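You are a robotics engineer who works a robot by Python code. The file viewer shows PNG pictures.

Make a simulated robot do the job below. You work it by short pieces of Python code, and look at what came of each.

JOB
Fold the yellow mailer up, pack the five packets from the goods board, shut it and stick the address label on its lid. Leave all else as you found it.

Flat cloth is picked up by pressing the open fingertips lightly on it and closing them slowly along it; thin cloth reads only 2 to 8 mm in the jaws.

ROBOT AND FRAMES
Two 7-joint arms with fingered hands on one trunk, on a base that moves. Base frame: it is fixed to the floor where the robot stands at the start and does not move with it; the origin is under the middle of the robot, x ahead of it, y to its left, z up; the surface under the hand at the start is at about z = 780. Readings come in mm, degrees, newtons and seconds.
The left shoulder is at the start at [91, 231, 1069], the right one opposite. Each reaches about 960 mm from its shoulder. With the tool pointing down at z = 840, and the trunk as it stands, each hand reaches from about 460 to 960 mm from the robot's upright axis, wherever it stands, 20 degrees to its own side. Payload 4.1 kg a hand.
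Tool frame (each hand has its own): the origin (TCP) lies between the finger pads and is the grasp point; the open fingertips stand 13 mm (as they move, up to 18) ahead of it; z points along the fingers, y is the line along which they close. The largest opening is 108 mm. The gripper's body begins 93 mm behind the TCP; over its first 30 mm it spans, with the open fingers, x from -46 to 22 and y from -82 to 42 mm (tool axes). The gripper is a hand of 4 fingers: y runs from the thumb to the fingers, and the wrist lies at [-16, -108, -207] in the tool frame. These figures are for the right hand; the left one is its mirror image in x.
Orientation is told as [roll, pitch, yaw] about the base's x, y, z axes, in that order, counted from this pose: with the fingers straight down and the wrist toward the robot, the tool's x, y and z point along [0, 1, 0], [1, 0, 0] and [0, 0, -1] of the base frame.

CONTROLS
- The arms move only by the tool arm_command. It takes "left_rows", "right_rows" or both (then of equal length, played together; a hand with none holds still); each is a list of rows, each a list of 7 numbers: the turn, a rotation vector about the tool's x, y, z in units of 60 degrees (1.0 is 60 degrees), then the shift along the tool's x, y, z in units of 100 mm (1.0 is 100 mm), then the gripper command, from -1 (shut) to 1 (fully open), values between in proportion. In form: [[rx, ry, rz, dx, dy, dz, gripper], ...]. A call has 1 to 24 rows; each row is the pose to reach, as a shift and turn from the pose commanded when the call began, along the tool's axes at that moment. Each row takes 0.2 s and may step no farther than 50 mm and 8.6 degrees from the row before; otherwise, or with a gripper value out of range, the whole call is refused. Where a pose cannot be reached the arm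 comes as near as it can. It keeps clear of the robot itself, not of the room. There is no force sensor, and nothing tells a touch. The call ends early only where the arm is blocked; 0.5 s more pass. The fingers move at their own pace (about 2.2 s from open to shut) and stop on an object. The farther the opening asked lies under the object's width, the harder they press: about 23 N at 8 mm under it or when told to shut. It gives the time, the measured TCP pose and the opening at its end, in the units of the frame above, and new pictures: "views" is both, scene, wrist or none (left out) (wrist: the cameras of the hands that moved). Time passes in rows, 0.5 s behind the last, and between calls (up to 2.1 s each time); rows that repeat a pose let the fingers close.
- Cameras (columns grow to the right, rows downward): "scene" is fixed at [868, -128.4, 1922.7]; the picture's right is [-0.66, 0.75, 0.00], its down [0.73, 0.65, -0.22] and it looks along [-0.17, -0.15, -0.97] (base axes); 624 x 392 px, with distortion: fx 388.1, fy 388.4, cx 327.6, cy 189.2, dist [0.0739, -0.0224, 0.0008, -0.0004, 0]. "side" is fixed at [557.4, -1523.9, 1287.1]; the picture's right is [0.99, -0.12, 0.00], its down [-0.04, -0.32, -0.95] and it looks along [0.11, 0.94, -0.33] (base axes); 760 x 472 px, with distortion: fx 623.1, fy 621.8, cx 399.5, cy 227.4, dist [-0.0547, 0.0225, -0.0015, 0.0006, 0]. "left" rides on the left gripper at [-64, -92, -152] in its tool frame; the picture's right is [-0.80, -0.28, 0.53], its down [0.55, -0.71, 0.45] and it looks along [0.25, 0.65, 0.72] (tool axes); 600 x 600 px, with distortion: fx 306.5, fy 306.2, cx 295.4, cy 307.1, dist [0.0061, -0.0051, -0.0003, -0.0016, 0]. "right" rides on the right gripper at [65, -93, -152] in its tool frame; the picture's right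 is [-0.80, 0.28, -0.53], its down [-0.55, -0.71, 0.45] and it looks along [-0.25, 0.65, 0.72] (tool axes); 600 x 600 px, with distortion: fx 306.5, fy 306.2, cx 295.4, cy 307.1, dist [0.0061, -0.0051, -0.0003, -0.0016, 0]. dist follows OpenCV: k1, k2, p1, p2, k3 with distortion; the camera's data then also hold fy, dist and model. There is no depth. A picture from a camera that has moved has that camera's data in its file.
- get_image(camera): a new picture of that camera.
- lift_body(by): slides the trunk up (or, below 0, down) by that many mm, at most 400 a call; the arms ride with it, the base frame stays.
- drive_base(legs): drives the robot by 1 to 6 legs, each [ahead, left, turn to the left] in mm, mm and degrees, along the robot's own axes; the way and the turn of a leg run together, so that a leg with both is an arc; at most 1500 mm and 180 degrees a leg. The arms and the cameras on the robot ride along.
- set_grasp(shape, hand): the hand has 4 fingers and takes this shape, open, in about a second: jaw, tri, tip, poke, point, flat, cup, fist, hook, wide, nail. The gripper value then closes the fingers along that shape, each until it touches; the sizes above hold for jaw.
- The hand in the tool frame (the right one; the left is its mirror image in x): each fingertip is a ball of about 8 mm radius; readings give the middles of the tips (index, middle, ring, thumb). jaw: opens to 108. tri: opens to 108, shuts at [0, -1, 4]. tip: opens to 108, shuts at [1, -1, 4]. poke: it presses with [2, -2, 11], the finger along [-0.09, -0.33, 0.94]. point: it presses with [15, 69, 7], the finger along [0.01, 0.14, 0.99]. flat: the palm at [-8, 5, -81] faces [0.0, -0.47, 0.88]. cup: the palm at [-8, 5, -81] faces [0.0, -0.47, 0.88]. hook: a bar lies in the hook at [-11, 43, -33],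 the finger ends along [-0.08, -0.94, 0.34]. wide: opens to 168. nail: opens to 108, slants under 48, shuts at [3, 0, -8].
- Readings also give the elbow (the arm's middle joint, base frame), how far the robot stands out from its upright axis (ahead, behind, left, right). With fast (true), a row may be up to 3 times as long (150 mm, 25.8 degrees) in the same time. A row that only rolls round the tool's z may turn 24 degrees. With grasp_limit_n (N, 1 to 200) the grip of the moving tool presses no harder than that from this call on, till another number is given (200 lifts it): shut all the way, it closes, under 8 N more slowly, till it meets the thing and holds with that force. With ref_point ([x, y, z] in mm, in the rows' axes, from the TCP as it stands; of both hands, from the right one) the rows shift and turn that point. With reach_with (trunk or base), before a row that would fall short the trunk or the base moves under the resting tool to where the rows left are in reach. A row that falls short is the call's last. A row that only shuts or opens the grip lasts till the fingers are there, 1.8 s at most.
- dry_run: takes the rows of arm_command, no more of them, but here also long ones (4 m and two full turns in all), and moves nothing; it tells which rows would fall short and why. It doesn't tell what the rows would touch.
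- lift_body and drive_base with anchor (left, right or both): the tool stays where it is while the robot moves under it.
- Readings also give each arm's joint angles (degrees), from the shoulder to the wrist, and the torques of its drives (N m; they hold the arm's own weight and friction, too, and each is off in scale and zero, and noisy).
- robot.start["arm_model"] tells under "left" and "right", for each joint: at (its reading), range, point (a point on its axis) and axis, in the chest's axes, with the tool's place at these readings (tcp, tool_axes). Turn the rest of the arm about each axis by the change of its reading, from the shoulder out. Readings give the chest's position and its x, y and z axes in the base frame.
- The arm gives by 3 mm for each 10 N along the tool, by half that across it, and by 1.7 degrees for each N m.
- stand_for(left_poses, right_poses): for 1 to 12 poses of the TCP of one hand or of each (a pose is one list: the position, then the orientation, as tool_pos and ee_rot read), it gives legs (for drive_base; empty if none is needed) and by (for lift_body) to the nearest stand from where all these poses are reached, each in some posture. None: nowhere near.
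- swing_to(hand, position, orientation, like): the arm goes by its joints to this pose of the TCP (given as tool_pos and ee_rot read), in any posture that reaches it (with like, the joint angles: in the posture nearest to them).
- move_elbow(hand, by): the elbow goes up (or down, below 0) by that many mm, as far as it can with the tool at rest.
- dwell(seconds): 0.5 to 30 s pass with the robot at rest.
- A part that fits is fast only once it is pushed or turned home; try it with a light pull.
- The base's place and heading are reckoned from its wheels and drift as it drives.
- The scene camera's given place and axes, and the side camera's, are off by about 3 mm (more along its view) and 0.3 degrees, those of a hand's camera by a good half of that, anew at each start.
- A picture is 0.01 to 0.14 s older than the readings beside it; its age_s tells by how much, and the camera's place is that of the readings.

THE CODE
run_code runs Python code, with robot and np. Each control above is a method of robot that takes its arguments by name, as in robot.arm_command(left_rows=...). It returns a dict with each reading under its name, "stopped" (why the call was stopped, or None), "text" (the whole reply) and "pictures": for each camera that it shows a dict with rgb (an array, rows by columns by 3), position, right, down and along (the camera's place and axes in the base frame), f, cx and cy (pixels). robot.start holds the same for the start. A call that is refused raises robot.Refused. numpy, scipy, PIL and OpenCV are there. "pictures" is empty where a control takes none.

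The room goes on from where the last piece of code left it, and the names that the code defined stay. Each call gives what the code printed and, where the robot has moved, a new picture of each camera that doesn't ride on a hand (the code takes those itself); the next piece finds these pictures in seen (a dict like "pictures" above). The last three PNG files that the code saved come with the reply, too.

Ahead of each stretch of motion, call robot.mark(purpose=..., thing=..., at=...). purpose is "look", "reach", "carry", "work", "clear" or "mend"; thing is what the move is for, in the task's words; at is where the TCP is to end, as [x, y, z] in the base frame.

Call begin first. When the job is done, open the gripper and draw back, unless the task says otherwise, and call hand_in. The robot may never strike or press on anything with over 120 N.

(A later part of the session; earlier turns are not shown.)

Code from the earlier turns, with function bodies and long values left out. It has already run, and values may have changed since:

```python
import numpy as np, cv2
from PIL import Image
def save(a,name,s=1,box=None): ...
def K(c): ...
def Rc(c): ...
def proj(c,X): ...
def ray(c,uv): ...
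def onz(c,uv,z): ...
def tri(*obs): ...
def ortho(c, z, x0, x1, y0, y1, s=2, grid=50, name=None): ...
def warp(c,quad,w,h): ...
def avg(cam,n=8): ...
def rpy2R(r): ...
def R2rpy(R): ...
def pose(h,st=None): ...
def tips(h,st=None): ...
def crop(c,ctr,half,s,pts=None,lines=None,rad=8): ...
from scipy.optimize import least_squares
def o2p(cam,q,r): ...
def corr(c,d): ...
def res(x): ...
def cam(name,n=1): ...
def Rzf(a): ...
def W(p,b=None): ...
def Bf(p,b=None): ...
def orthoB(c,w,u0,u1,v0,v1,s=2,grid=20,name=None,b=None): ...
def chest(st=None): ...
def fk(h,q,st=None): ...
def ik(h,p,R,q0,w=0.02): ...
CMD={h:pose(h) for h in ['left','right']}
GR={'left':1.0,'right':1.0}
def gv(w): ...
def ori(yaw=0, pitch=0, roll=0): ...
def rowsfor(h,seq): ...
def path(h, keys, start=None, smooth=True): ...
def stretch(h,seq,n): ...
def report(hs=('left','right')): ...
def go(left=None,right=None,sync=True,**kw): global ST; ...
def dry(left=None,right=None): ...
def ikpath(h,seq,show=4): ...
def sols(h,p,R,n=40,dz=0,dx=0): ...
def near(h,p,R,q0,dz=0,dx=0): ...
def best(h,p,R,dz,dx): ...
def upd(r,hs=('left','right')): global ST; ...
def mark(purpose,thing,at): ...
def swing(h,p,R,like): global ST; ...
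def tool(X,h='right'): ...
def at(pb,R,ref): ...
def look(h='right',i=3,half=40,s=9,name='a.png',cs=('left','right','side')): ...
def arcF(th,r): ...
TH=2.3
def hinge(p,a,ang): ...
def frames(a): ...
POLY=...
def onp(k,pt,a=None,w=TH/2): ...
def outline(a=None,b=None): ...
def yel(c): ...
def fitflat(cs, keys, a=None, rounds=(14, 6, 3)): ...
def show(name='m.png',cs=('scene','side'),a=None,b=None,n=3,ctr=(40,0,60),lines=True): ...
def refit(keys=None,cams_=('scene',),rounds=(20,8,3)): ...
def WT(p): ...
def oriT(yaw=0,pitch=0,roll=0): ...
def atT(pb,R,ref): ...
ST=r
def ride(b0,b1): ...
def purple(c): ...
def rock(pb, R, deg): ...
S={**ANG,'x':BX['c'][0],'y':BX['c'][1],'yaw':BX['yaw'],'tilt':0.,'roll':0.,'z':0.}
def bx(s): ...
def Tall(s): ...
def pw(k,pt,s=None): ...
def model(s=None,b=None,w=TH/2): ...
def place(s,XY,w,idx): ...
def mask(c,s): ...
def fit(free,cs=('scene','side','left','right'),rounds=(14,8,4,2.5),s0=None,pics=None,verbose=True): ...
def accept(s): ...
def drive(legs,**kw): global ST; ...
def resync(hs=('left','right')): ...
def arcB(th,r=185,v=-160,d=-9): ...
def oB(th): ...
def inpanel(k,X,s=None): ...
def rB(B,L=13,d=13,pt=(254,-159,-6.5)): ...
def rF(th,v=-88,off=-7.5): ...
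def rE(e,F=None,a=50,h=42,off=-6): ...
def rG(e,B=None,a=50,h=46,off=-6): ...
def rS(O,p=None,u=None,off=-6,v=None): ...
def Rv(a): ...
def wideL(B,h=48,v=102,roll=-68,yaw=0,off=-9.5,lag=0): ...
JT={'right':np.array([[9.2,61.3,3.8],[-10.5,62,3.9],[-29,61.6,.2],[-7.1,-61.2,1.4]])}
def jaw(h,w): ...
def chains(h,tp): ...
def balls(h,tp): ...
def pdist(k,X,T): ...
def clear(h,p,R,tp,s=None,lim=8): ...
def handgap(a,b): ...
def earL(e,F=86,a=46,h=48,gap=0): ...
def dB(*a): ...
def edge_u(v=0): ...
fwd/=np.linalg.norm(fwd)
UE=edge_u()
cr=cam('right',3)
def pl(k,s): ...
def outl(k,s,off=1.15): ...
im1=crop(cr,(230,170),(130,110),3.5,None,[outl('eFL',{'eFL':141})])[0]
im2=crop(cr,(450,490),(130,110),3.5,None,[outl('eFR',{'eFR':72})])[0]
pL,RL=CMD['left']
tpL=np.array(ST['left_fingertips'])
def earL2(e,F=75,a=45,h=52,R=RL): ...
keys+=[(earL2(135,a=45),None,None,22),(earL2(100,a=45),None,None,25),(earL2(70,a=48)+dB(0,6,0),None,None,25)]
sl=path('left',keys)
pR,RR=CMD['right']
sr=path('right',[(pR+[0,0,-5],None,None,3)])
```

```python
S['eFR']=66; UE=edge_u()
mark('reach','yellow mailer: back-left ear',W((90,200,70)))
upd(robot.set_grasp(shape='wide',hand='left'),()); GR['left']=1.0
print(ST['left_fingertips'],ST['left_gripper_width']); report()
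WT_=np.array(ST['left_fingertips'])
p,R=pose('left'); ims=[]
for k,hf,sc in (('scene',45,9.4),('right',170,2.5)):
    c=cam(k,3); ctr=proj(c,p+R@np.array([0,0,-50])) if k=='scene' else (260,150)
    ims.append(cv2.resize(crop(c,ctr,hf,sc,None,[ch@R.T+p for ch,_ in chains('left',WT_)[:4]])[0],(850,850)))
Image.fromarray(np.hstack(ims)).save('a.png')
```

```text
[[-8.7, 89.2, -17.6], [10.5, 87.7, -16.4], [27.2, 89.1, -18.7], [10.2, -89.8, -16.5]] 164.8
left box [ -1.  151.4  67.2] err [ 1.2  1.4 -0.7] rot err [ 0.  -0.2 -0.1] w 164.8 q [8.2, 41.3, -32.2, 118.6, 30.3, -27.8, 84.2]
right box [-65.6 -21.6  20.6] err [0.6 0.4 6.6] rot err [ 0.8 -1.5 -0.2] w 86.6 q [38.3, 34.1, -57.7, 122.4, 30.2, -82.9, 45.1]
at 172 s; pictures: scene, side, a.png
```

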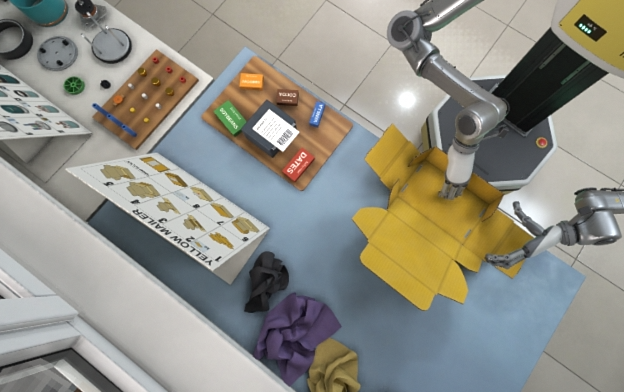

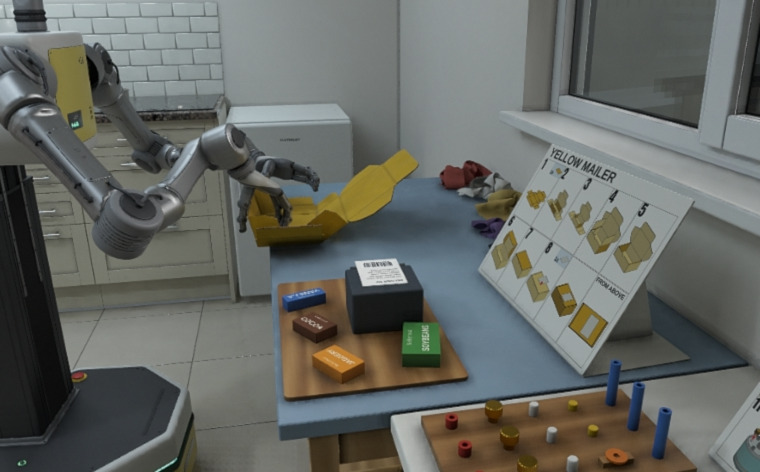

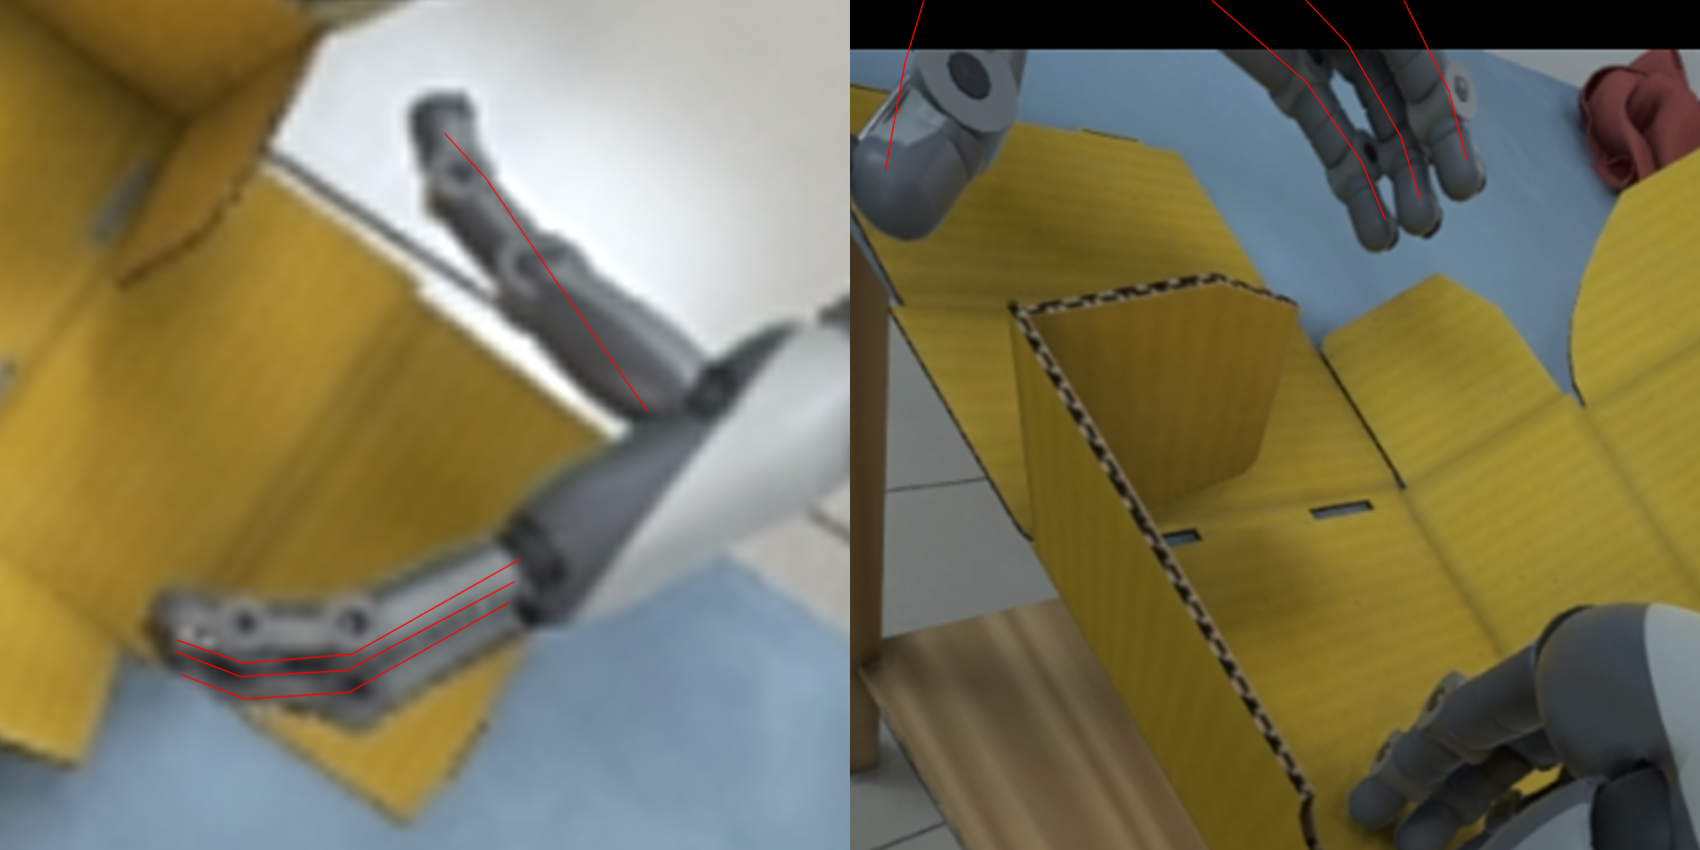

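```python
_chains=chains
def chains(h,tp):
    out=_chains(h,tp); tp=np.asarray(tp,float); k=np.clip((-tp[3][1]-61)/29,0,1)
    out[3][0][2,1:]+=k*np.array([4,5.]); out[3][0][1,1:]+=k*np.array([5,3.])
    return out
def earB(e,B,a,h,rv,roll,gap=0,ref=1):
    R=Rv(rv)@ori(0,0,roll); s={**S,'B':B,'eBL':e}
    p=pw('eBL',(74+h,114.5+a,-25),s)-R@WT_[ref]; T=Tall(s); P,Rr,N=balls('left',WT_); m=np.array([x[:3] in('ind','mid','rin') for x in N]); n=T['eBL'][:3,2]
    for i in range(12): p=p+n*((pdist('eBL',P[m]@R.T+p,T)-Rr[m]).min()-gap)
    return p,R
tab=[(0,36,62,33,55,-68),(15,46,60,32,52,-68),(40,48,57,30,48,-70),(70,42,54,28,45,-73),(100,35,52,26,42,-76),(130,29,50,24,40,-78),(150,26,50,23,40,-78),(168,24,50,22,40,-78)]
KB=[]
for e,B,a,h,rv,ro in tab:
    p,R=earB(e,B,a,h,rv,ro,ref=2,gap=1.5 if e==0 else 0); KB.append((p,R))
    print(e,Bf(p).round(0),Bf(WT_@R.T+p).round(0).tolist(),clear('left',p,R,WT_,{'B':B,'eBL':e}),'gap %.0f'%handgap((p,R,WT_),(*pose('right'),ST['right_fingertips'])))
p0,R0_=KB[0]
sl=path('left',[(p0+dB(-12,42,32),Rv(35)@ori(2,0,-67),1,30),(p0+dB(0,40,4),R0_,1,20),(p0+dB(0,16,0),R0_,1,16),(p0,R0_,1,14)])
for a in sl: print(Bf(a[0]).round(0),clear('left',a[0],a[1],WT_))
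s2=path('left',[(p,R,1,16) for p,R in KB[1:]],start=sl[-1])
ikpath('left',sl+s2,3); dry(left=sl+s2)
```

```text
0 [ 73. 149.  92.] [[137.0, 162.0, 27.0], [121.0, 168.0, 18.0], [110.0, 176.0, 8.0], [19.0, 168.0, 164.0]] ['eBL:middle1.7 2', 'table:ring3.0 0'] gap 164
15 [ 52. 148. 109.] [[118.0, 161.0, 48.0], [103.0, 167.0, 38.0], [92.0, 175.0, 28.0], [-6.0, 167.0, 178.0]] ['eBL:middle3.0 0'] gap 161
40 [ 30. 141. 119.] [[100.0, 154.0, 63.0], [86.0, 160.0, 51.0], [75.0, 168.0, 40.0], [-33.0, 160.0, 183.0]] ['eBL:index3.0 -0'] gap 153
70 [ 17. 126. 130.] [[90.0, 141.0, 76.0], [75.0, 145.0, 64.0], [66.0, 152.0, 52.0], [-50.0, 145.0, 190.0]] ['eBL:index3.0 0'] gap 142
100 [ 13.  98. 136.] [[87.0, 113.0, 86.0], [74.0, 116.0, 73.0], [64.0, 123.0, 60.0], [-58.0, 116.0, 192.0]] ['eBL:index3.0 -0'] gap 117
130 [ 20.  65. 126.] [[96.0, 81.0, 78.0], [83.0, 84.0, 64.0], [74.0, 89.0, 51.0], [-53.0, 84.0, 179.0]] ['eBL:ring3.0 0'] gap 85
150 [ 27.  52. 115.] [[103.0, 67.0, 67.0], [89.0, 70.0, 54.0], [80.0, 76.0, 41.0], [-46.0, 70.0, 168.0]] ['eBL:ring3.0 0'] gap 68
168 [ 33.  44. 102.] [[109.0, 59.0, 54.0], [95.0, 62.0, 41.0], [86.0, 67.0, 28.0], [-40.0, 62.0, 155.0]] ['eBL:ring3.0 0'] gap 54
[ 11. 159.  80.] []
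[ 25. 168.  92.] []
[ 39. 176. 104.] []
[ 52. 185. 116.] []
[ 63. 191. 120.] []
[ 67. 190. 110.] []
[ 72. 189.  99.] []
[ 73. 178.  94.] ['eBL:index3.0 8', 'table:ring3.0 3']
[ 73. 163.  92.] ['eBL:middle2.8 4', 'table:ring3.0 0']
[ 73. 149.  92.] ['eBL:middle1.8 1', 'table:ring3.0 0']
0 [ 14.  46. -33. 118.  40. -33.  88.] err 0.0 elbow [ 54. 500. 911.]
3 [ 29.  54. -33. 110.  76. -47.  86.] err 0.0 elbow [130. 526. 991.]
6 [ 38.  51. -34.  94.  96. -63.  85.] err 0.0 elbow [ 180.  498. 1005.]
9 [ 40.  47. -37.  93.  94. -62.  89.] err 0.0 elbow [197. 477. 997.]
12 [ 35.  51. -35. 108.  86. -56.  96.] err 0.0 elbow [162. 505. 992.]
15 [ 30.  49. -35. 117.  72. -50. 106.] err 0.0 elbow [142. 498. 964.]
18 [ 29.  41. -37. 115.  61. -47. 110.] err 0.0 elbow [148. 463. 932.]
20 [ 30.  38. -39. 111.  60. -46. 108.] err 0.0 elbow [156. 442. 921.]
every row is in reach
left fingertips at the last pose, as now bent (base frame): [[571.0, 47.0, 835.0], [558.0, 48.0, 821.0], [548.0, 55.0, 808.0], [422.0, 40.0, 935.0]]
at 172 s; pictures: scene, side
```

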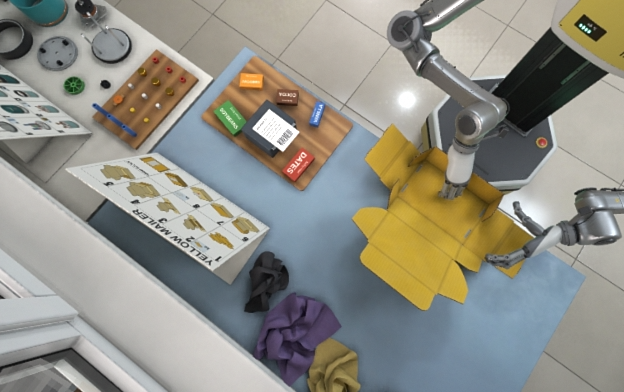

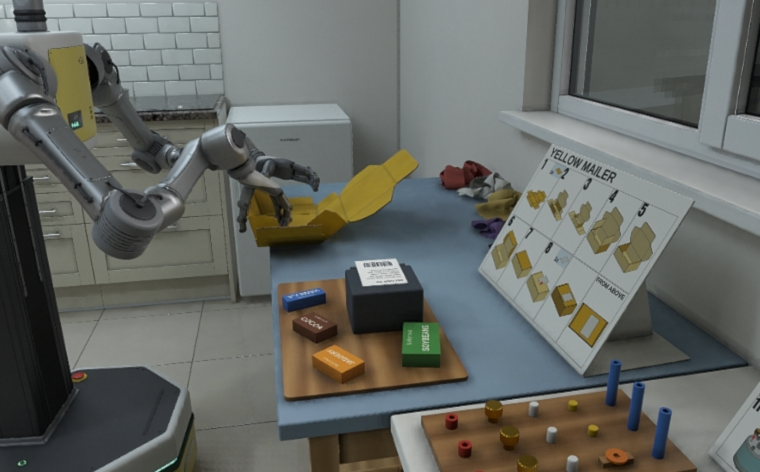

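```python
p0=KB[0][0]+dB(2,0,3.5)
sl=path('left',[(p0+dB(-12,42,32),Rv(35)@ori(2,0,-67),1,30),(p0+dB(0,40,3),R0_,1,20),(p0+dB(0,16,0),R0_,1,16),(p0,R0_,1,14)])
s2=path('left',[(p,R,1,15) for p,R in KB[1:]],start=sl[-1])
mark('work','yellow mailer: crease the back-left ear',s2[-1][0])
go(left=sl+s2)
print(Bf(tips('right')).round(1),Bf(tips('left')).round(1))
S.update(eBL=165,B=26)
accept(fit(['x','y','yaw','F','B','L','oR','dR','dL']))
for e in (150,155,160,165,170): print(e,clear('left',*pose('left'),ST['left_fingertips'],{'eBL':e}))
show(cs=('scene','side','left','right'),ctr=(20,0,40))
```

```text
left box [ 33.4  44.7 102.2] err [ 0.9  1.1 -0.2] rot err [-0.2 -0.  -0.1] w 166.3 q [32.9, 42.6, -44.9, 111.5, 60.0, -40.1, 112.3]
right box [-65.3 -21.2  20.5] err [0.9 0.8 6.5] rot err [ 0.8 -1.5 -0.3] w 87.8 q [38.3, 34.1, -57.7, 122.5, 30.2, -82.9, 45.1]
[[ -24.4   12.5   10.7]
 [ -12.6   -3.4   10.6]
 [  -6.   -17.9   14.7]
 [-108.   -52.7   24.9]] [[111.2  60.4  53.7]
 [ 99.   65.2  39.2]
 [ 90.2  72.7  26.4]
 [-39.5  63.3 154.8]]
x=468.0(0.2) y=-19.8(0.2) yaw=2.7(0.0) F=75.5(0.3) B=32.8(0.4) L=1.0(0.5) oR=33.7(0.2) dR=-1.2(0.5) dL=1.8(0.5) n [239, 276, 99, 106] res 0.46
150 ['B:ring3.0 5', 'eBL:index2.7 -9']
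155 ['B:ring3.0 5', 'eBL:middle2.8 -9']
160 ['B:ring3.0 5', 'eBL:ring3.0 -8']
165 ['B:ring3.0 5', 'eBL:ring3.0 -6']
170 ['B:ring3.0 5', 'eBL:ring3.0 -2']
at 177 s; pictures: scene, side, m.png
```

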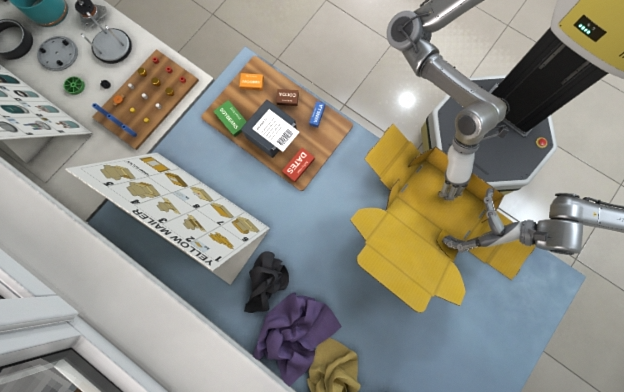

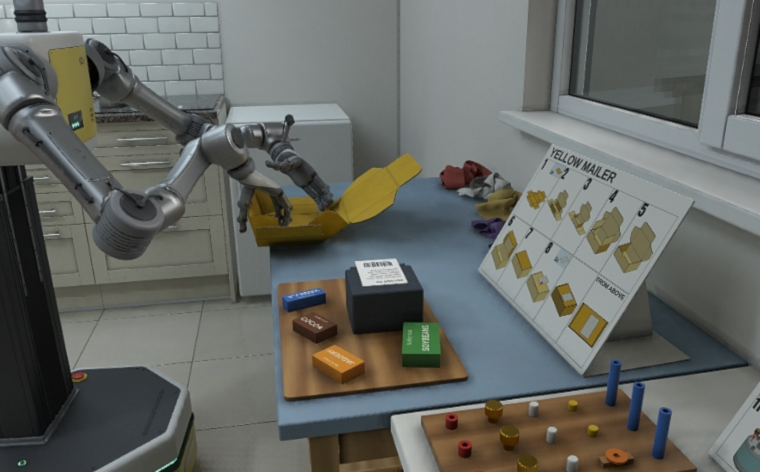

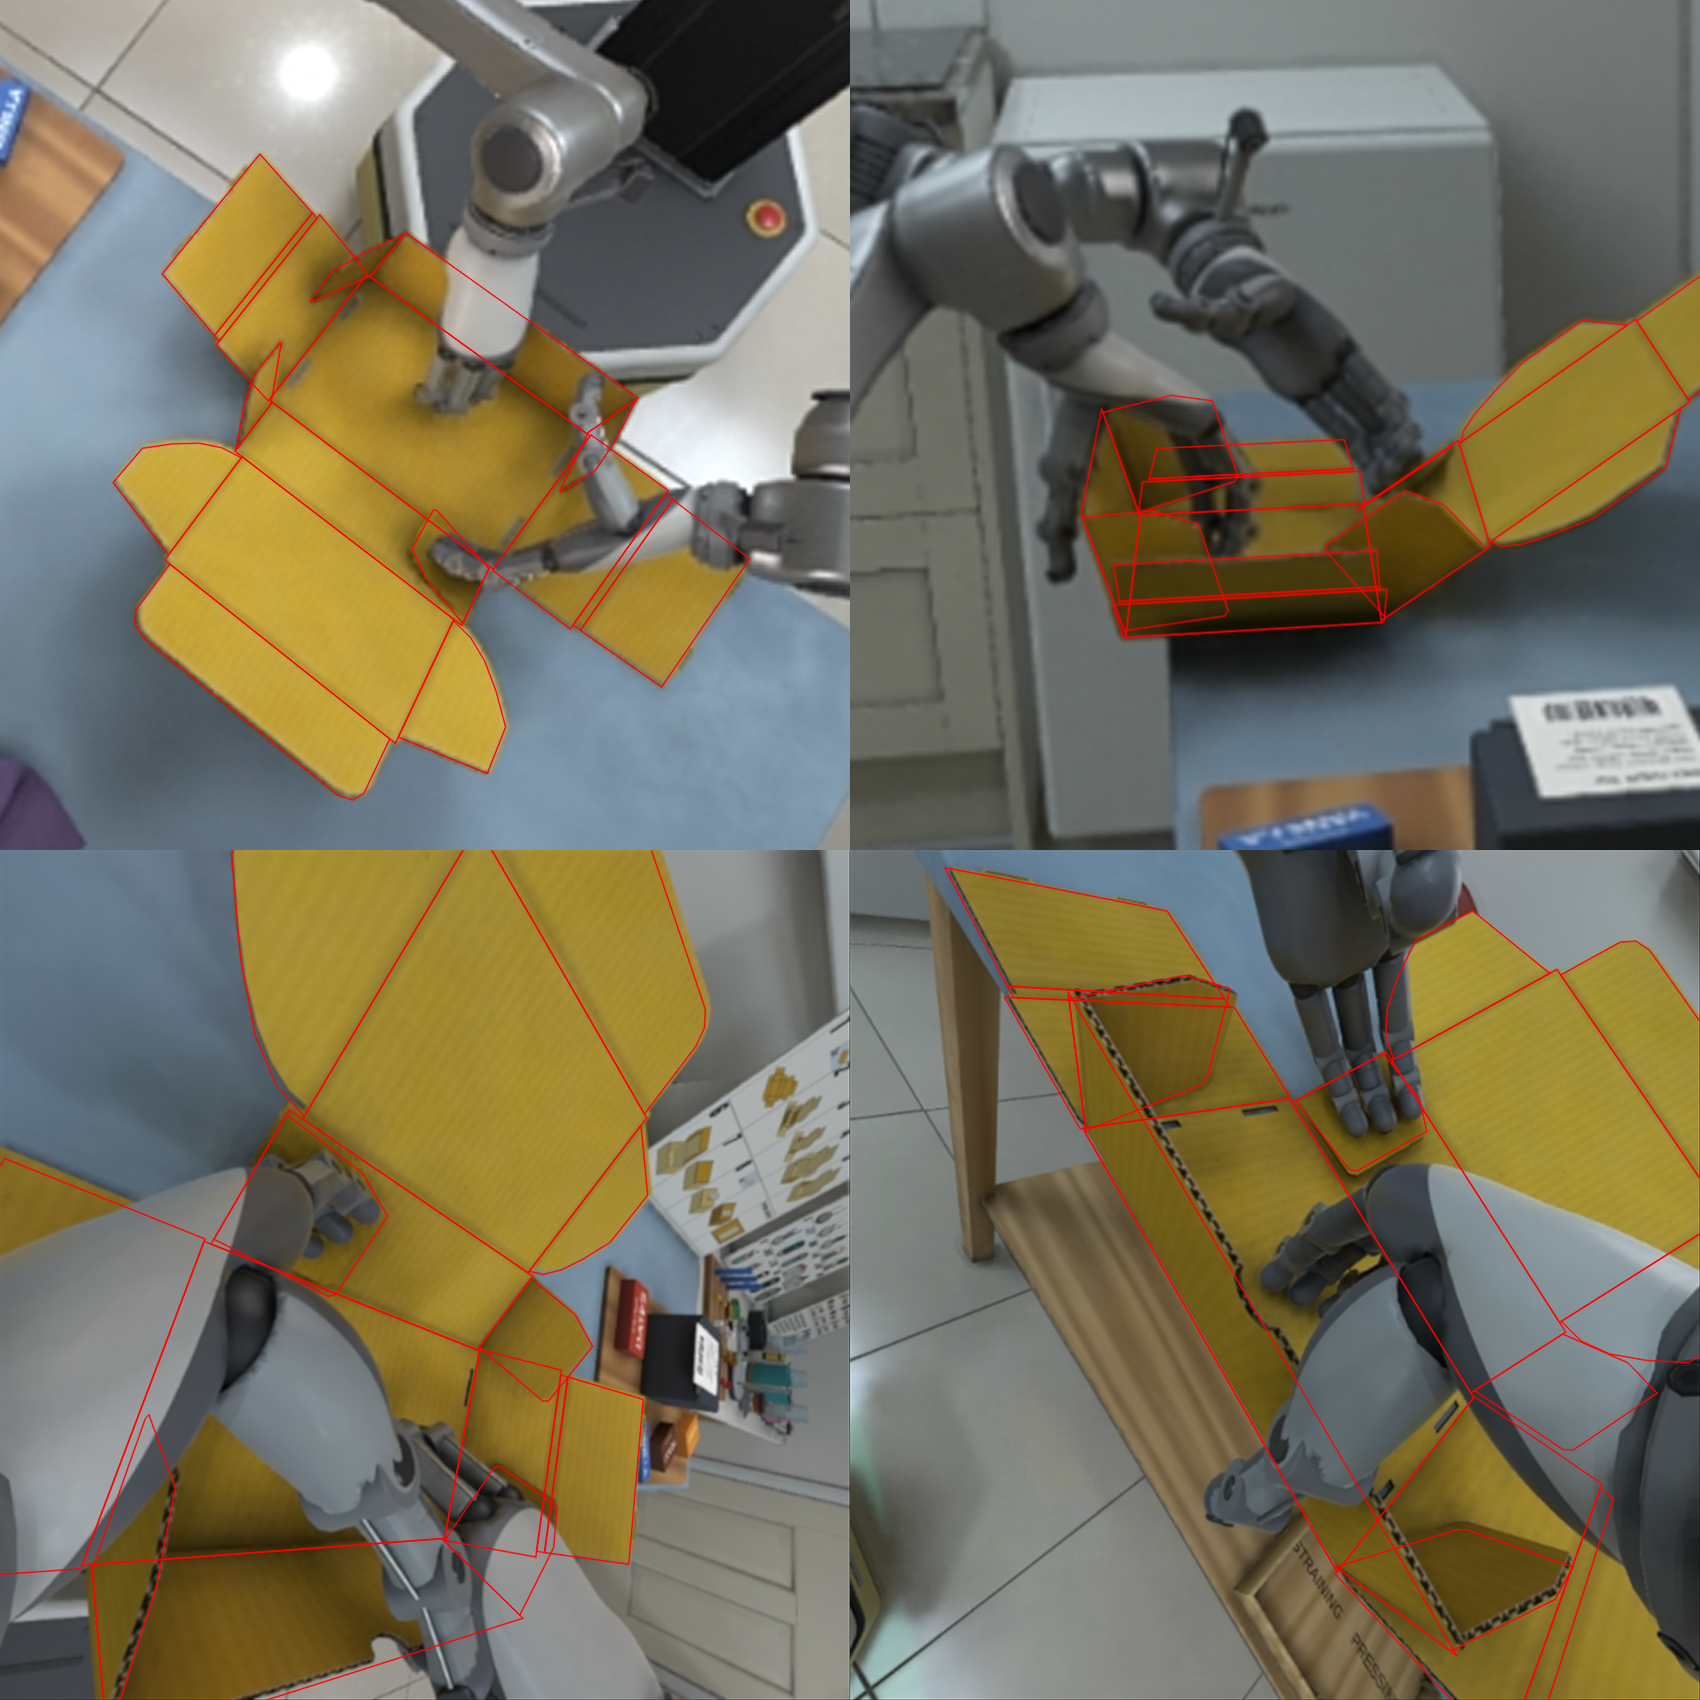

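```python
print(ST['left_fingertips'])
def wide(h,w):
    if w<=108: return jaw(h,w)
    k=(w-108)/(165-108); t=JT['left']+(WT_-JT['left'])*k; t[:,2]+=4*k*(1-k)*3
    return t*([1,1,1] if h=='left' else [-1,1,1])
def gw(w): return float(np.clip(2*w/168-1,-1,1))
def behind(B,R,w,h=51,v=97,gap=0):
    s={**S,'B':B}; tp=wide('left',w); p=pw('B',(74+h,v,-25),s)-R@tp[1]; T=Tall(s); P,Rr,N=balls('left',tp); m=np.array([x[:3] in('ind','mid','rin') for x in N]); n=T['B'][:3,2]
    for i in range(12): p=p+n*((pdist('B',P[m]@R.T+p,T)-Rr[m]).min()-gap)
    return p
S['eBL']=87; S['B']=35
def rep(p,R,w,s,h='left',f=wide):
    tp=f(h,w); oh='right' if h=='left' else 'left'; a=(p,R,tp); b=(*pose(oh),ST[oh+'_fingertips'])
    print(Bf(p).round(0),Bf(tp@R.T+p).round(0).tolist(),clear(h,p,R,tp,s),'gap %.0f'%(handgap(a,b) if h=='left' else handgap(b,a)))
Re=Rv(55)@ori(-6,0,-75); pe=behind(35,Re,140,h=53,gap=1.5); rep(pe,Re,140,{})
for yaw,pit,ro,w in [(-15,15,-55,108),(-15,20,-55,108),(-18,20,-60,108),(-20,25,-55,100),(-20,20,-50,100)]:
    R=Rv(-pit)@ori(yaw,0,ro); p=behind(60,R,w,h=48); print(yaw,pit,ro,w); rep(p,R,w,{'B':60}); print('   wrist',Bf(p+R@np.array([16,-108,-207])).round(0), ik('left',p,R,np.array([7,33,-33,119,22,-33,84.]))[0].round(0))
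```

```text
[[-9.2, 90.7, -18.4], [10.3, 90.6, -19.2], [26.9, 92.1, -23.3], [10.2, -89.8, -16.5]]
[87. 98. 91.] [[139.0, 93.0, 34.0], [124.0, 97.0, 23.0], [111.0, 104.0, 12.0], [37.0, 114.0, 149.0]] ['B:middle3.0 1', 'L:index3.0 3', 'eBL:index1.7 4', 'dL:index0.8 -2', 'table:ring2.0 4'] gap 123
-15 15 -55 108
[ 66. 110.  20.] [[120.0, 86.0, 40.0], [128.0, 97.0, 26.0], [134.0, 110.0, 14.0], [12.0, 129.0, -1.0]] ['floor:thumb3.0 3', 'B:index1.2 -0', 'L:index1.3 3', 'eBL:index1.2 2', 'dL:index0.8 -6', 'oL:thumb2.8 -9', 'table:thumb3.0 -9'] gap 103
   wrist [-17. 311. 107.] [ 40.  50. -70.  94.  31.   2.  81.]
-15 20 -55 108
[ 70. 110.  13.] [[122.0, 86.0, 38.0], [131.0, 97.0, 24.0], [138.0, 110.0, 13.0], [17.0, 129.0, -13.0]] ['B:index1.2 -0', 'L:index1.3 4', 'eBL:index1.2 1', 'dL:index0.8 -4', 'oL:thumb2.2 -9', 'table:thumb3.0 -21'] gap 108
   wrist [-21. 311.  93.] [ 36.  48. -65.  92.  26.   3.  78.]
-18 20 -60 108
[ 67. 114.  16.] [[117.0, 88.0, 41.0], [127.0, 97.0, 26.0], [135.0, 109.0, 14.0], [15.0, 136.0, -10.0]] ['B:index1.3 -0', 'L:index1.5 3', 'eBL:index1.3 1', 'dL:index1.0 -2', 'oL:thumb2.3 -9', 'table:thumb3.0 -18'] gap 113
   wrist [ -6. 326.  85.] [ 21.  27. -18.  93.  83. -43.   1.]
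-20 25 -55 100
[ 76. 114.  10.] [[120.0, 87.0, 36.0], [131.0, 97.0, 23.0], [141.0, 110.0, 14.0], [31.0, 136.0, -18.0]] ['B:index1.0 -0', 'L:index1.3 3', 'eBL:index1.0 1', 'dL:index0.8 -4', 'oL:thumb1.8 -8', 'table:thumb3.0 -26'] gap 121
   wrist [ -5. 319.  89.] [ 23.  30. -23.  93.  81. -38.  -2.]
-20 20 -50 100
[ 75. 113.  14.] [[121.0, 85.0, 36.0], [131.0, 97.0, 24.0], [140.0, 111.0, 14.0], [28.0, 136.0, -9.0]] ['B:index1.0 -0', 'L:index1.2 2', 'eBL:index1.0 2', 'dL:index0.7 -7', 'oL:thumb2.3 -9', 'table:thumb3.0 -17'] gap 117
   wrist [ -7. 309. 113.] [ 43.  50. -72.  92.  27.   2.  78.]
at 177 s; pictures: none, as the robot has not moved
```

```python
from scipy.optimize import brentq
def Vp(B,yaw,ro,w,h=46,v=100,wt=10.3):
    f=lambda pit:(lambda R:Bf(behind(B,R,w,h=h,v=v)+R@wide('left',w)[3])[2]-wt)(Rv(-pit)@ori(yaw,0,ro))
    pit=brentq(f,-15,30,xtol=0.05); R=Rv(-pit)@ori(yaw,0,ro); return behind(B,R,w,h=h,v=v),R,pit
for B,yaw,ro,w in [(66,-17,-62,108),(70,-17,-62,108),(70,-18,-68,100),(70,-16,-58,115),(68,-19,-66,95)]:
    p,R,pit=Vp(B,yaw,ro,w); print(B,yaw,ro,w,'pit %.1f'%pit); rep(p,R,w,{'B':B})
    P,Rr,N=balls('left',wide('left',w)); X=Bf(P@R.T+p); print('  palm low',(X[:,2]-Rr)[np.array([n[:3] in('pal','cam') for n in N])].min().round(0),'wrist',Bf(p+R@np.array([16,-108,-207])).round(0), ik('left',p,R,np.array([15,25,-20,110,60,-40,30.]))[0].round(0))
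print('final')
for yaw,ro,w,h in [(0,-60,165,50),(5,-60,165,50),(5,-66,165,50),(8,-55,165,48),(5,-60,160,50)]:
    def f(pit):
        R=Rv(-pit)@ori(yaw,0,ro); p=behind(90,R,w,h=h,v=99); P,Rr,N=balls('left',wide('left',w)); return (pdist('F',P@R.T+p,Tall({**S,'F':90}))-Rr).min()-0.01
    pit=-25
    while f(pit)>0: pit+=0.2
    R=Rv(-pit)@ori(yaw,0,ro); p=behind(90,R,w,h=h,v=99); print(yaw,ro,w,h,'pit %.1f'%pit); rep(p,R,w,{'B':90,'F':90})
```

```text
66 -17 -62 108 pit 13.3
[ 54. 117.  30.] [[108.0, 91.0, 50.0], [115.0, 100.0, 33.0], [121.0, 112.0, 20.0], [-1.0, 137.0, 10.0]] ['B:index1.5 -0', 'L:index1.7 3', 'eBL:index1.5 1', 'dL:index1.0 -3', 'oL:thumb3.0 0', 'table:thumb3.0 2'] gap 106
  palm low 34.0 wrist [-11. 330. 100.] [ 20.  27. -17.  96.  81. -48.  11.]
70 -17 -62 108 pit 14.9
[ 51. 117.  32.] [[104.0, 91.0, 53.0], [111.0, 100.0, 37.0], [118.0, 112.0, 23.0], [-3.0, 137.0, 10.0]] ['B:index1.5 -0', 'L:index1.7 3', 'eBL:index1.5 1', 'dL:index1.0 -3', 'oL:thumb3.0 0', 'table:thumb3.0 2'] gap 105
  palm low 34.0 wrist [-17. 330. 100.] [ 19.  27. -16.  97.  81. -47.  10.]
70 -18 -68 100 pit 16.4
[ 55. 118.  32.] [[103.0, 93.0, 53.0], [111.0, 100.0, 37.0], [118.0, 110.0, 22.0], [4.0, 136.0, 10.0]] ['B:index3.0 0', 'L:index1.8 5', 'eBL:index1.5 3', 'dL:index1.0 1', 'oL:thumb3.0 0', 'table:thumb3.0 2'] gap 107
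  palm low 21.0 wrist [ -3. 339.  80.] [ 20.  23. -10.  91.  89. -52.   1.]
70 -16 -58 115 pit 13.5
[ 49. 115.  31.] [[106.0, 90.0, 51.0], [113.0, 100.0, 36.0], [119.0, 112.0, 23.0], [-9.0, 136.0, 10.0]] ['B:index1.5 0', 'L:index1.7 3', 'eBL:index1.3 1', 'dL:index0.8 -5', 'oL:thumb3.0 0', 'table:thumb3.0 2'] gap 104
  palm low 43.0 wrist [-25. 321. 112.] [ 19.  29. -20. 100.  73. -44.  18.]
68 -19 -66 95 pit 16.5
[ 59. 117.  31.] [[104.0, 93.0, 52.0], [112.0, 100.0, 35.0], [120.0, 110.0, 21.0], [11.0, 136.0, 10.0]] ['B:index3.0 -0', 'L:index1.8 4', 'eBL:index1.5 2', 'dL:index0.8 -1', 'oL:thumb3.0 -0', 'table:thumb3.0 2'] gap 108
  palm low 25.0 wrist [  2. 338.  87.] [ 21.  24. -12.  91.  88. -52.   1.]
final
0 -60 165 50 pit -9.6
[-2. 80. 67.] [[89.0, 90.0, 68.0], [85.0, 99.0, 51.0], [84.0, 109.0, 38.0], [-90.0, 99.0, 81.0]] ['F:thumb2.3 -0', 'B:middle1.8 0', 'L:index1.7 2', 'eBL:middle1.7 0', 'eFL:thumb2.0 5', 'dL:index1.0 -7'] gap 84
5 -60 165 50 pit -10.0
[ 3. 72. 67.] [[92.0, 91.0, 68.0], [87.0, 99.0, 51.0], [85.0, 109.0, 38.0], [-87.0, 83.0, 82.0]] ['F:thumb2.5 -0', 'B:middle1.7 0', 'L:index1.5 3', 'eBL:middle1.7 0', 'dL:index1.0 -7'] gap 70
5 -66 165 50 pit -10.2
[ 3. 72. 69.] [[92.0, 92.0, 69.0], [86.0, 99.0, 51.0], [84.0, 108.0, 37.0], [-88.0, 83.0, 83.0]] ['F:thumb2.3 -0', 'B:middle1.8 0', 'L:index1.7 4', 'eBL:middle1.7 0', 'dL:index1.0 -8'] gap 71
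8 -55 165 48 pit -11.2
[ 6. 68. 65.] [[95.0, 89.0, 65.0], [89.0, 99.0, 49.0], [86.0, 111.0, 37.0], [-84.0, 74.0, 84.0]] ['F:thumb2.7 -0', 'B:middle1.5 0', 'L:index1.3 2', 'eBL:middle1.5 -0', 'dL:index0.8 -9'] gap 60
5 -60 160 50 pit -10.8
[ 4. 75. 69.] [[91.0, 90.0, 68.0], [86.0, 99.0, 51.0], [84.0, 110.0, 38.0], [-83.0, 84.0, 84.0]] ['F:thumb2.7 -0', 'B:ring2.7 -0', 'L:index1.5 3', 'eBL:middle1.7 0', 'dL:index0.8 -7'] gap 70
at 177 s; pictures: none, as the robot has not moved
```

```python
def VU(B,F,a,roll,press=0,h=49,v=96,yaw=0,x0=(-17,120)):
    s={**S,'B':B,'F':F}; T=Tall(s)
    def mk(x):
        R=Rv(-x[0])@ori(yaw,0,roll); return behind(B,R,x[1],h=h,v=v),R
    def f(x):
        p,R=mk(x); ch,r=chains('left',wide('left',x[1]))[3]; X=ch@R.T+p; Y=(X-T['eFL'][:3,3])@T['eFL'][:3,:3]
        n=Y[:,2]-TH/2; aa=np.interp(0,n,Y[:,1]-114.5); hh=np.interp(0,n,-Y[:,0]-74); rr=np.interp(0,n,r)
        return [aa-a,hh-rr-np.interp(aa,[0,46,70],[76,72,60])+press]
    r=least_squares(f,x0,diff_step=1e-3); p,R=mk(r.x); return p,R,r.x[1],r.x[0]
stages=[(60,75.5,44,-77,-14),(66,75.5,40,-78,0),(74,81,39,-79,1.5),(82,87,39,-81,3),(89,92.5,39,-82,4),(91,92.5,39,-82,6.5)]
KV=[]
for B,F,a,ro,pr in stages:
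    p,R,w,pit=VU(B,F,a,ro,pr); KV.append((p,R,w)); print(B,F,'w %.0f pit %.1f'%(w,pit)); rep(p,R,w,{'B':B,'F':F})
Re=Rv(55)@ori(-6,0,-77); pe=behind(35,Re,150,h=53,v=98,gap=2); rep(pe,Re,150,{})
R48=Rv(42)@ori(-3,0,-77); p48=behind(48,R48,155,h=51,v=97); rep(p48,R48,155,{'B':48})
def tipat(B,h,v,n,R,w): return pw('B',(74+h,v,n),{**S,'B':B})-R@wide('left',w)[1]
Rm=Rv(46)@ori(-2,0,-77)
back=[(tipat(34,42,80,42,Rm,165),Rm,1,24),(tipat(35,46,118,48,Rm,160),Rm,gw(160),26),(tipat(35,51,140,22,Re,150),Re,gw(150),24),(tipat(35,53,136,-10,Re,150),Re,gw(150),16),(pe,Re,gw(150),14)]
sl=path('left',back+[(p48,R48,gw(155),12),(*KV[0][:2],gw(KV[0][2]),12)])
for a in sl: rep(a[0],a[1],84*(a[2]+1),{'eBL':87})
ikpath('left',sl+[(p,R,0) for p,R,w in KV],3); dry(left=sl+path('left',[(p,R,gw(w),10) for p,R,w in KV[1:]],start=sl[-1]))
```

```text
60 75.5 w 183 pit -16.5
[30. 67. 62.] [[128.0, 93.0, 48.0], [121.0, 96.0, 31.0], [118.0, 101.0, 15.0], [-66.0, 96.0, 85.0]] ['B:index1.5 0', 'L:index1.7 7', 'eBL:index1.3 -0', 'eFL:thumb1.5 0', 'dL:index1.2 2', 'table:ring3.0 7'] gap 72
66 75.5 w 185 pit -12.2
[24. 65. 60.] [[123.0, 94.0, 54.0], [117.0, 96.0, 36.0], [116.0, 101.0, 20.0], [-75.0, 95.0, 76.0]] ['B:index1.5 0', 'L:index1.7 7', 'eBL:index1.3 -0', 'eFL:thumb1.3 -8', 'dL:index1.2 2'] gap 75
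74 81 w 188 pit -11.6
[14. 64. 66.] [[116.0, 94.0, 60.0], [109.0, 96.0, 42.0], [108.0, 101.0, 27.0], [-86.0, 95.0, 81.0]] ['F:thumb3.0 -5', 'B:index1.5 0', 'L:index1.5 6', 'eBL:index1.3 -0', 'eFL:thumb1.3 -2', 'dL:index1.2 0'] gap 79
82 87 w 131 pit -9.7
[21. 93. 71.] [[93.0, 93.0, 67.0], [90.0, 96.0, 48.0], [88.0, 102.0, 31.0], [-52.0, 97.0, 75.0]] ['B:ring3.0 0', 'L:index2.5 5', 'eBL:index1.7 2', 'eFL:thumb1.8 -3', 'dL:index1.3 2'] gap 69
89 92.5 w 112 pit -7.7
[24. 98. 69.] [[88.0, 93.0, 69.0], [86.0, 96.0, 50.0], [84.0, 102.0, 32.0], [-40.0, 98.0, 70.0]] ['B:ring3.0 -0', 'L:index3.0 7', 'eBL:ring2.5 4', 'eFL:thumb2.0 -5'] gap 66
91 92.5 w 110 pit -6.3
[24. 98. 68.] [[86.0, 93.0, 70.0], [85.0, 96.0, 50.0], [83.0, 102.0, 33.0], [-39.0, 98.0, 68.0]] ['B:ring3.0 -0', 'L:index3.0 8', 'eBL:ring2.5 4', 'eFL:thumb2.0 -7'] gap 66
[84. 96. 94.] [[140.0, 94.0, 33.0], [124.0, 98.0, 22.0], [112.0, 104.0, 12.0], [32.0, 116.0, 156.0]] ['B:middle3.0 2', 'L:index2.7 4', 'eBL:index1.7 4', 'dL:index1.2 -1', 'table:ring3.0 4'] gap 124
[59. 88. 94.] [[130.0, 94.0, 45.0], [116.0, 97.0, 32.0], [107.0, 103.0, 19.0], [-8.0, 106.0, 145.0]] ['B:index1.7 0', 'L:index2.2 4', 'eBL:index1.7 1', 'dL:index1.3 -3'] gap 95
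[ 29.  59. 120.] [[103.0, 74.0, 66.0], [89.0, 77.0, 53.0], [79.0, 83.0, 41.0], [-40.0, 82.0, 180.0]] ['eBL:middle1.0 -10'] gap 85
[ 30.  81. 129.] [[101.0, 93.0, 73.0], [86.0, 97.0, 61.0], [76.0, 103.0, 49.0], [-37.0, 103.0, 189.0]] ['eBL:index1.7 -9'] gap 107
[ 31. 106. 132.] [[100.0, 115.0, 78.0], [85.0, 119.0, 65.0], [75.0, 125.0, 53.0], [-33.0, 125.0, 190.0]] ['eBL:index2.8 -8'] gap 126
[ 48. 122. 126.] [[110.0, 126.0, 67.0], [95.0, 129.0, 56.0], [83.0, 135.0, 45.0], [-11.0, 141.0, 186.0]] ['eBL:index3.0 0'] gap 140
[ 64. 138. 119.] [[120.0, 136.0, 58.0], [104.0, 140.0, 47.0], [92.0, 146.0, 37.0], [12.0, 157.0, 181.0]] [] gap 154
[ 74. 136. 107.] [[130.0, 134.0, 46.0], [114.0, 138.0, 35.0], [101.0, 144.0, 24.0], [22.0, 156.0, 169.0]] [] gap 157
[ 83. 134.  94.] [[139.0, 133.0, 33.0], [124.0, 136.0, 23.0], [111.0, 142.0, 12.0], [31.0, 154.0, 156.0]] ['table:ring3.0 4'] gap 154
[ 84. 120.  94.] [[140.0, 119.0, 33.0], [124.0, 123.0, 22.0], [112.0, 129.0, 12.0], [32.0, 140.0, 156.0]] ['B:index3.0 3', 'eBL:index3.0 4', 'dL:index3.0 7', 'table:ring3.0 4'] gap 143
[ 84. 106.  94.] [[140.0, 105.0, 33.0], [124.0, 109.0, 22.0], [112.0, 115.0, 12.0], [32.0, 126.0, 156.0]] ['B:middle3.0 2', 'L:index2.8 4', 'eBL:middle2.8 4', 'dL:index1.5 4', 'table:ring3.0 4'] gap 132
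[81. 95. 94.] [[139.0, 94.0, 34.0], [123.0, 98.0, 23.0], [111.0, 104.0, 12.0], [28.0, 115.0, 155.0]] ['B:middle3.0 1', 'L:index2.5 3', 'eBL:index1.7 2', 'dL:index1.3 -2', 'table:ring3.0 4'] gap 120
[70. 91. 94.] [[134.0, 94.0, 39.0], [120.0, 97.0, 27.0], [109.0, 104.0, 15.0], [9.0, 110.0, 150.0]] ['B:index1.8 -7', 'L:index2.2 -4', 'eBL:index1.8 -6', 'dL:index1.7 -4', 'table:ring3.0 7'] gap 107
[59. 88. 93.] [[130.0, 93.0, 45.0], [116.0, 97.0, 32.0], [107.0, 103.0, 19.0], [-9.0, 106.0, 144.0]] ['B:middle3.0 -8', 'L:index2.2 -3', 'eBL:middle2.0 -9', 'dL:index2.0 -2'] gap 94
[52. 83. 85.] [[129.0, 91.0, 45.0], [117.0, 94.0, 30.0], [109.0, 100.0, 16.0], [-22.0, 101.0, 130.0]] ['B:middle2.2 -9', 'L:index2.0 -2', 'eBL:middle1.8 -8', 'dL:index2.0 -1'] gap 82
[45. 77. 77.] [[127.0, 88.0, 45.0], [117.0, 92.0, 29.0], [110.0, 98.0, 15.0], [-35.0, 96.0, 114.0]] ['B:middle2.3 -9', 'L:index2.0 1', 'eBL:index1.5 -8', 'dL:index2.0 2', 'table:ring3.0 7'] gap 72
[37. 72. 70.] [[125.0, 86.0, 46.0], [116.0, 89.0, 29.0], [111.0, 95.0, 14.0], [-48.0, 91.0, 98.0]] ['B:middle2.7 -9', 'L:index2.7 5', 'eBL:middle1.7 -9', 'dL:index2.0 7', 'table:ring3.0 6'] gap 65
[30. 67. 62.] [[121.0, 84.0, 48.0], [114.0, 87.0, 30.0], [111.0, 93.0, 15.0], [-59.0, 87.0, 82.0]] ['B:middle3.0 -8', 'eBL:middle1.5 -9', 'eFL:thumb1.3 1', 'table:ring3.0 7'] gap 61
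0 [ 36.  45. -44. 111.  71. -43. 110.] err 0.0 elbow [177. 475. 968.]
3 [ 36.  50. -38. 104.  93. -49.  95.] err 0.0 elbow [173. 497. 991.]
6 [ 39.  45. -36.  89. 101. -56.  85.] err 0.0 elbow [196. 468. 982.]
9 [ 40.  42. -39.  91.  96. -52.  89.] err 0.0 elbow [204. 453. 976.]
12 [ 31.  43. -40. 105.  73. -39.  92.] err 0.0 elbow [159. 466. 942.]
15 [ 22.  36. -39. 108.  51. -29.  87.] err 0.0 elbow [108. 443. 888.]
18 [ 18.  35. -38. 110.  47. -25.  85.] err 0.0 elbow [ 86. 438. 873.]
21 [ 19.  42. -42. 108.  55. -12.  78.] err 0.0 elbow [ 87. 472. 899.]
every row is in reach
left fingertips at the last pose, as now bent (base frame): [[578.0, 102.0, 850.0], [576.0, 105.0, 831.0], [575.0, 111.0, 815.0], [396.0, 94.0, 850.0]]
at 177 s; pictures: scene, side
```

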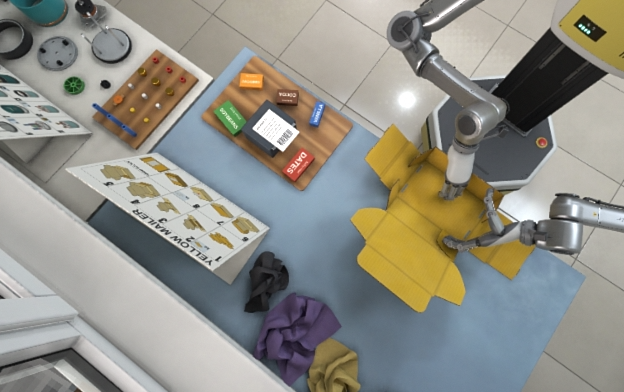

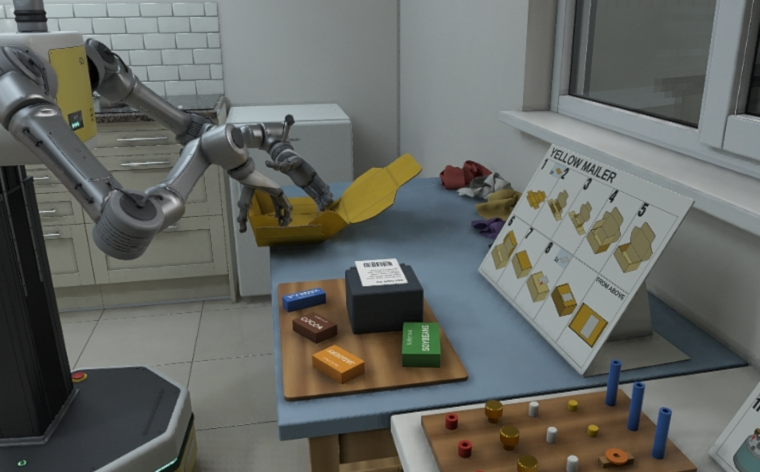

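```python
p76,R76,w76,pit=VU(78,75.5,42,-78,-16,x0=(-22,135)); print(w76,pit); rep(p76,R76,w76,{'B':78})
R60=Rv(31)@ori(-1,0,-78); p60=behind(60,R60,148,h=50,v=97); rep(p60,R60,148,{'B':60})
R70=Rv(25)@ori(0,0,-78); p70=behind(70,R70,142,h=49,v=96); rep(p70,R70,142,{'B':70})
R48=Rv(42)@ori(-4,0,-78); p48=behind(48,R48,150,h=51,v=98); rep(p48,R48,150,{'B':48})
sl=path('left',back+[(p48,R48,gw(150),12),(p60,R60,gw(148),14),(p70,R70,gw(142),14)])
mark('work','yellow mailer: raise the back wall',sl[-1][0])
go(left=sl)
print(Bf(tips('right')).round(1),Bf(tips('left')).round(1),ST['left_fingertips'])
S.update(B=70)
accept(fit(['x','y','yaw','F','B','L','oR','dR','dL']))
print(clear('left',*pose('left'),ST['left_fingertips']))
show(cs=('scene','side','left','right'),ctr=(20,0,40))
```

```text
185.79660414379825 -16.17053042343062
[10. 65. 76.] [[110.0, 94.0, 63.0], [102.0, 96.0, 45.0], [100.0, 101.0, 30.0], [-87.0, 95.0, 99.0]] ['B:index1.5 0', 'L:index1.7 6', 'eBL:index1.3 -0', 'dL:index1.0 -3'] gap 80
[43. 89. 88.] [[118.0, 94.0, 56.0], [107.0, 97.0, 40.0], [100.0, 103.0, 25.0], [-30.0, 100.0, 124.0]] ['B:index1.7 0', 'L:index2.2 4', 'eBL:index1.7 0', 'dL:index1.3 -1'] gap 78
[34. 89. 85.] [[109.0, 93.0, 61.0], [100.0, 96.0, 44.0], [94.0, 102.0, 29.0], [-40.0, 97.0, 111.0]] ['B:ring3.0 0', 'L:index1.8 6', 'eBL:ring2.3 2', 'dL:index1.2 0'] gap 71
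[60. 93. 94.] [[128.0, 95.0, 47.0], [115.0, 98.0, 33.0], [105.0, 104.0, 20.0], [-5.0, 110.0, 143.0]] ['B:middle3.0 0', 'L:index2.3 3', 'eBL:index1.7 1', 'dL:index1.3 -1'] gap 98
left box [33.6 90.4 83.6] err [-0.3  1.8 -1.2] rot err [ 0.  -0.3  0.2] w 148.1 q [26.0, 45.0, -42.5, 110.9, 56.6, -29.2, 97.3]
right box [-66.9 -22.1  21. ] err [1.3 0.5 7. ] rot err [ 0.8 -1.6 -0.3] w 87.4 q [38.3, 34.1, -57.6, 122.5, 30.2, -82.9, 45.1]
[[ -26.3   12.    11.3]
 [ -16.7   -3.6   10.9]
 [  -7.7  -18.2   15.3]
 [-109.3  -54.1   25.3]] [[109.1  98.3  59.1]
 [102.6 101.9  42.8]
 [ 94.4 107.4  27.8]
 [-38.8  96.9 108.4]] [[-7.5, 78.9, -9.4], [10.4, 79.8, -9.3], [28.2, 78.6, -11.1], [8.9, -76.1, -5.0]]
x=468.0(0.2) y=-19.0(0.3) yaw=2.6(0.1) F=75.4(0.3) B=68.3(0.4) L=0.5(0.6) oR=33.2(0.3) dR=-1.1(0.5) dL=2.2(0.6) n [160, 253, 76, 81] res 0.49
['B:ring3.0 -0', 'L:index2.3 5', 'eBL:ring2.5 1', 'dL:index1.3 1']
at 180 s; pictures: scene, side, m.png
```

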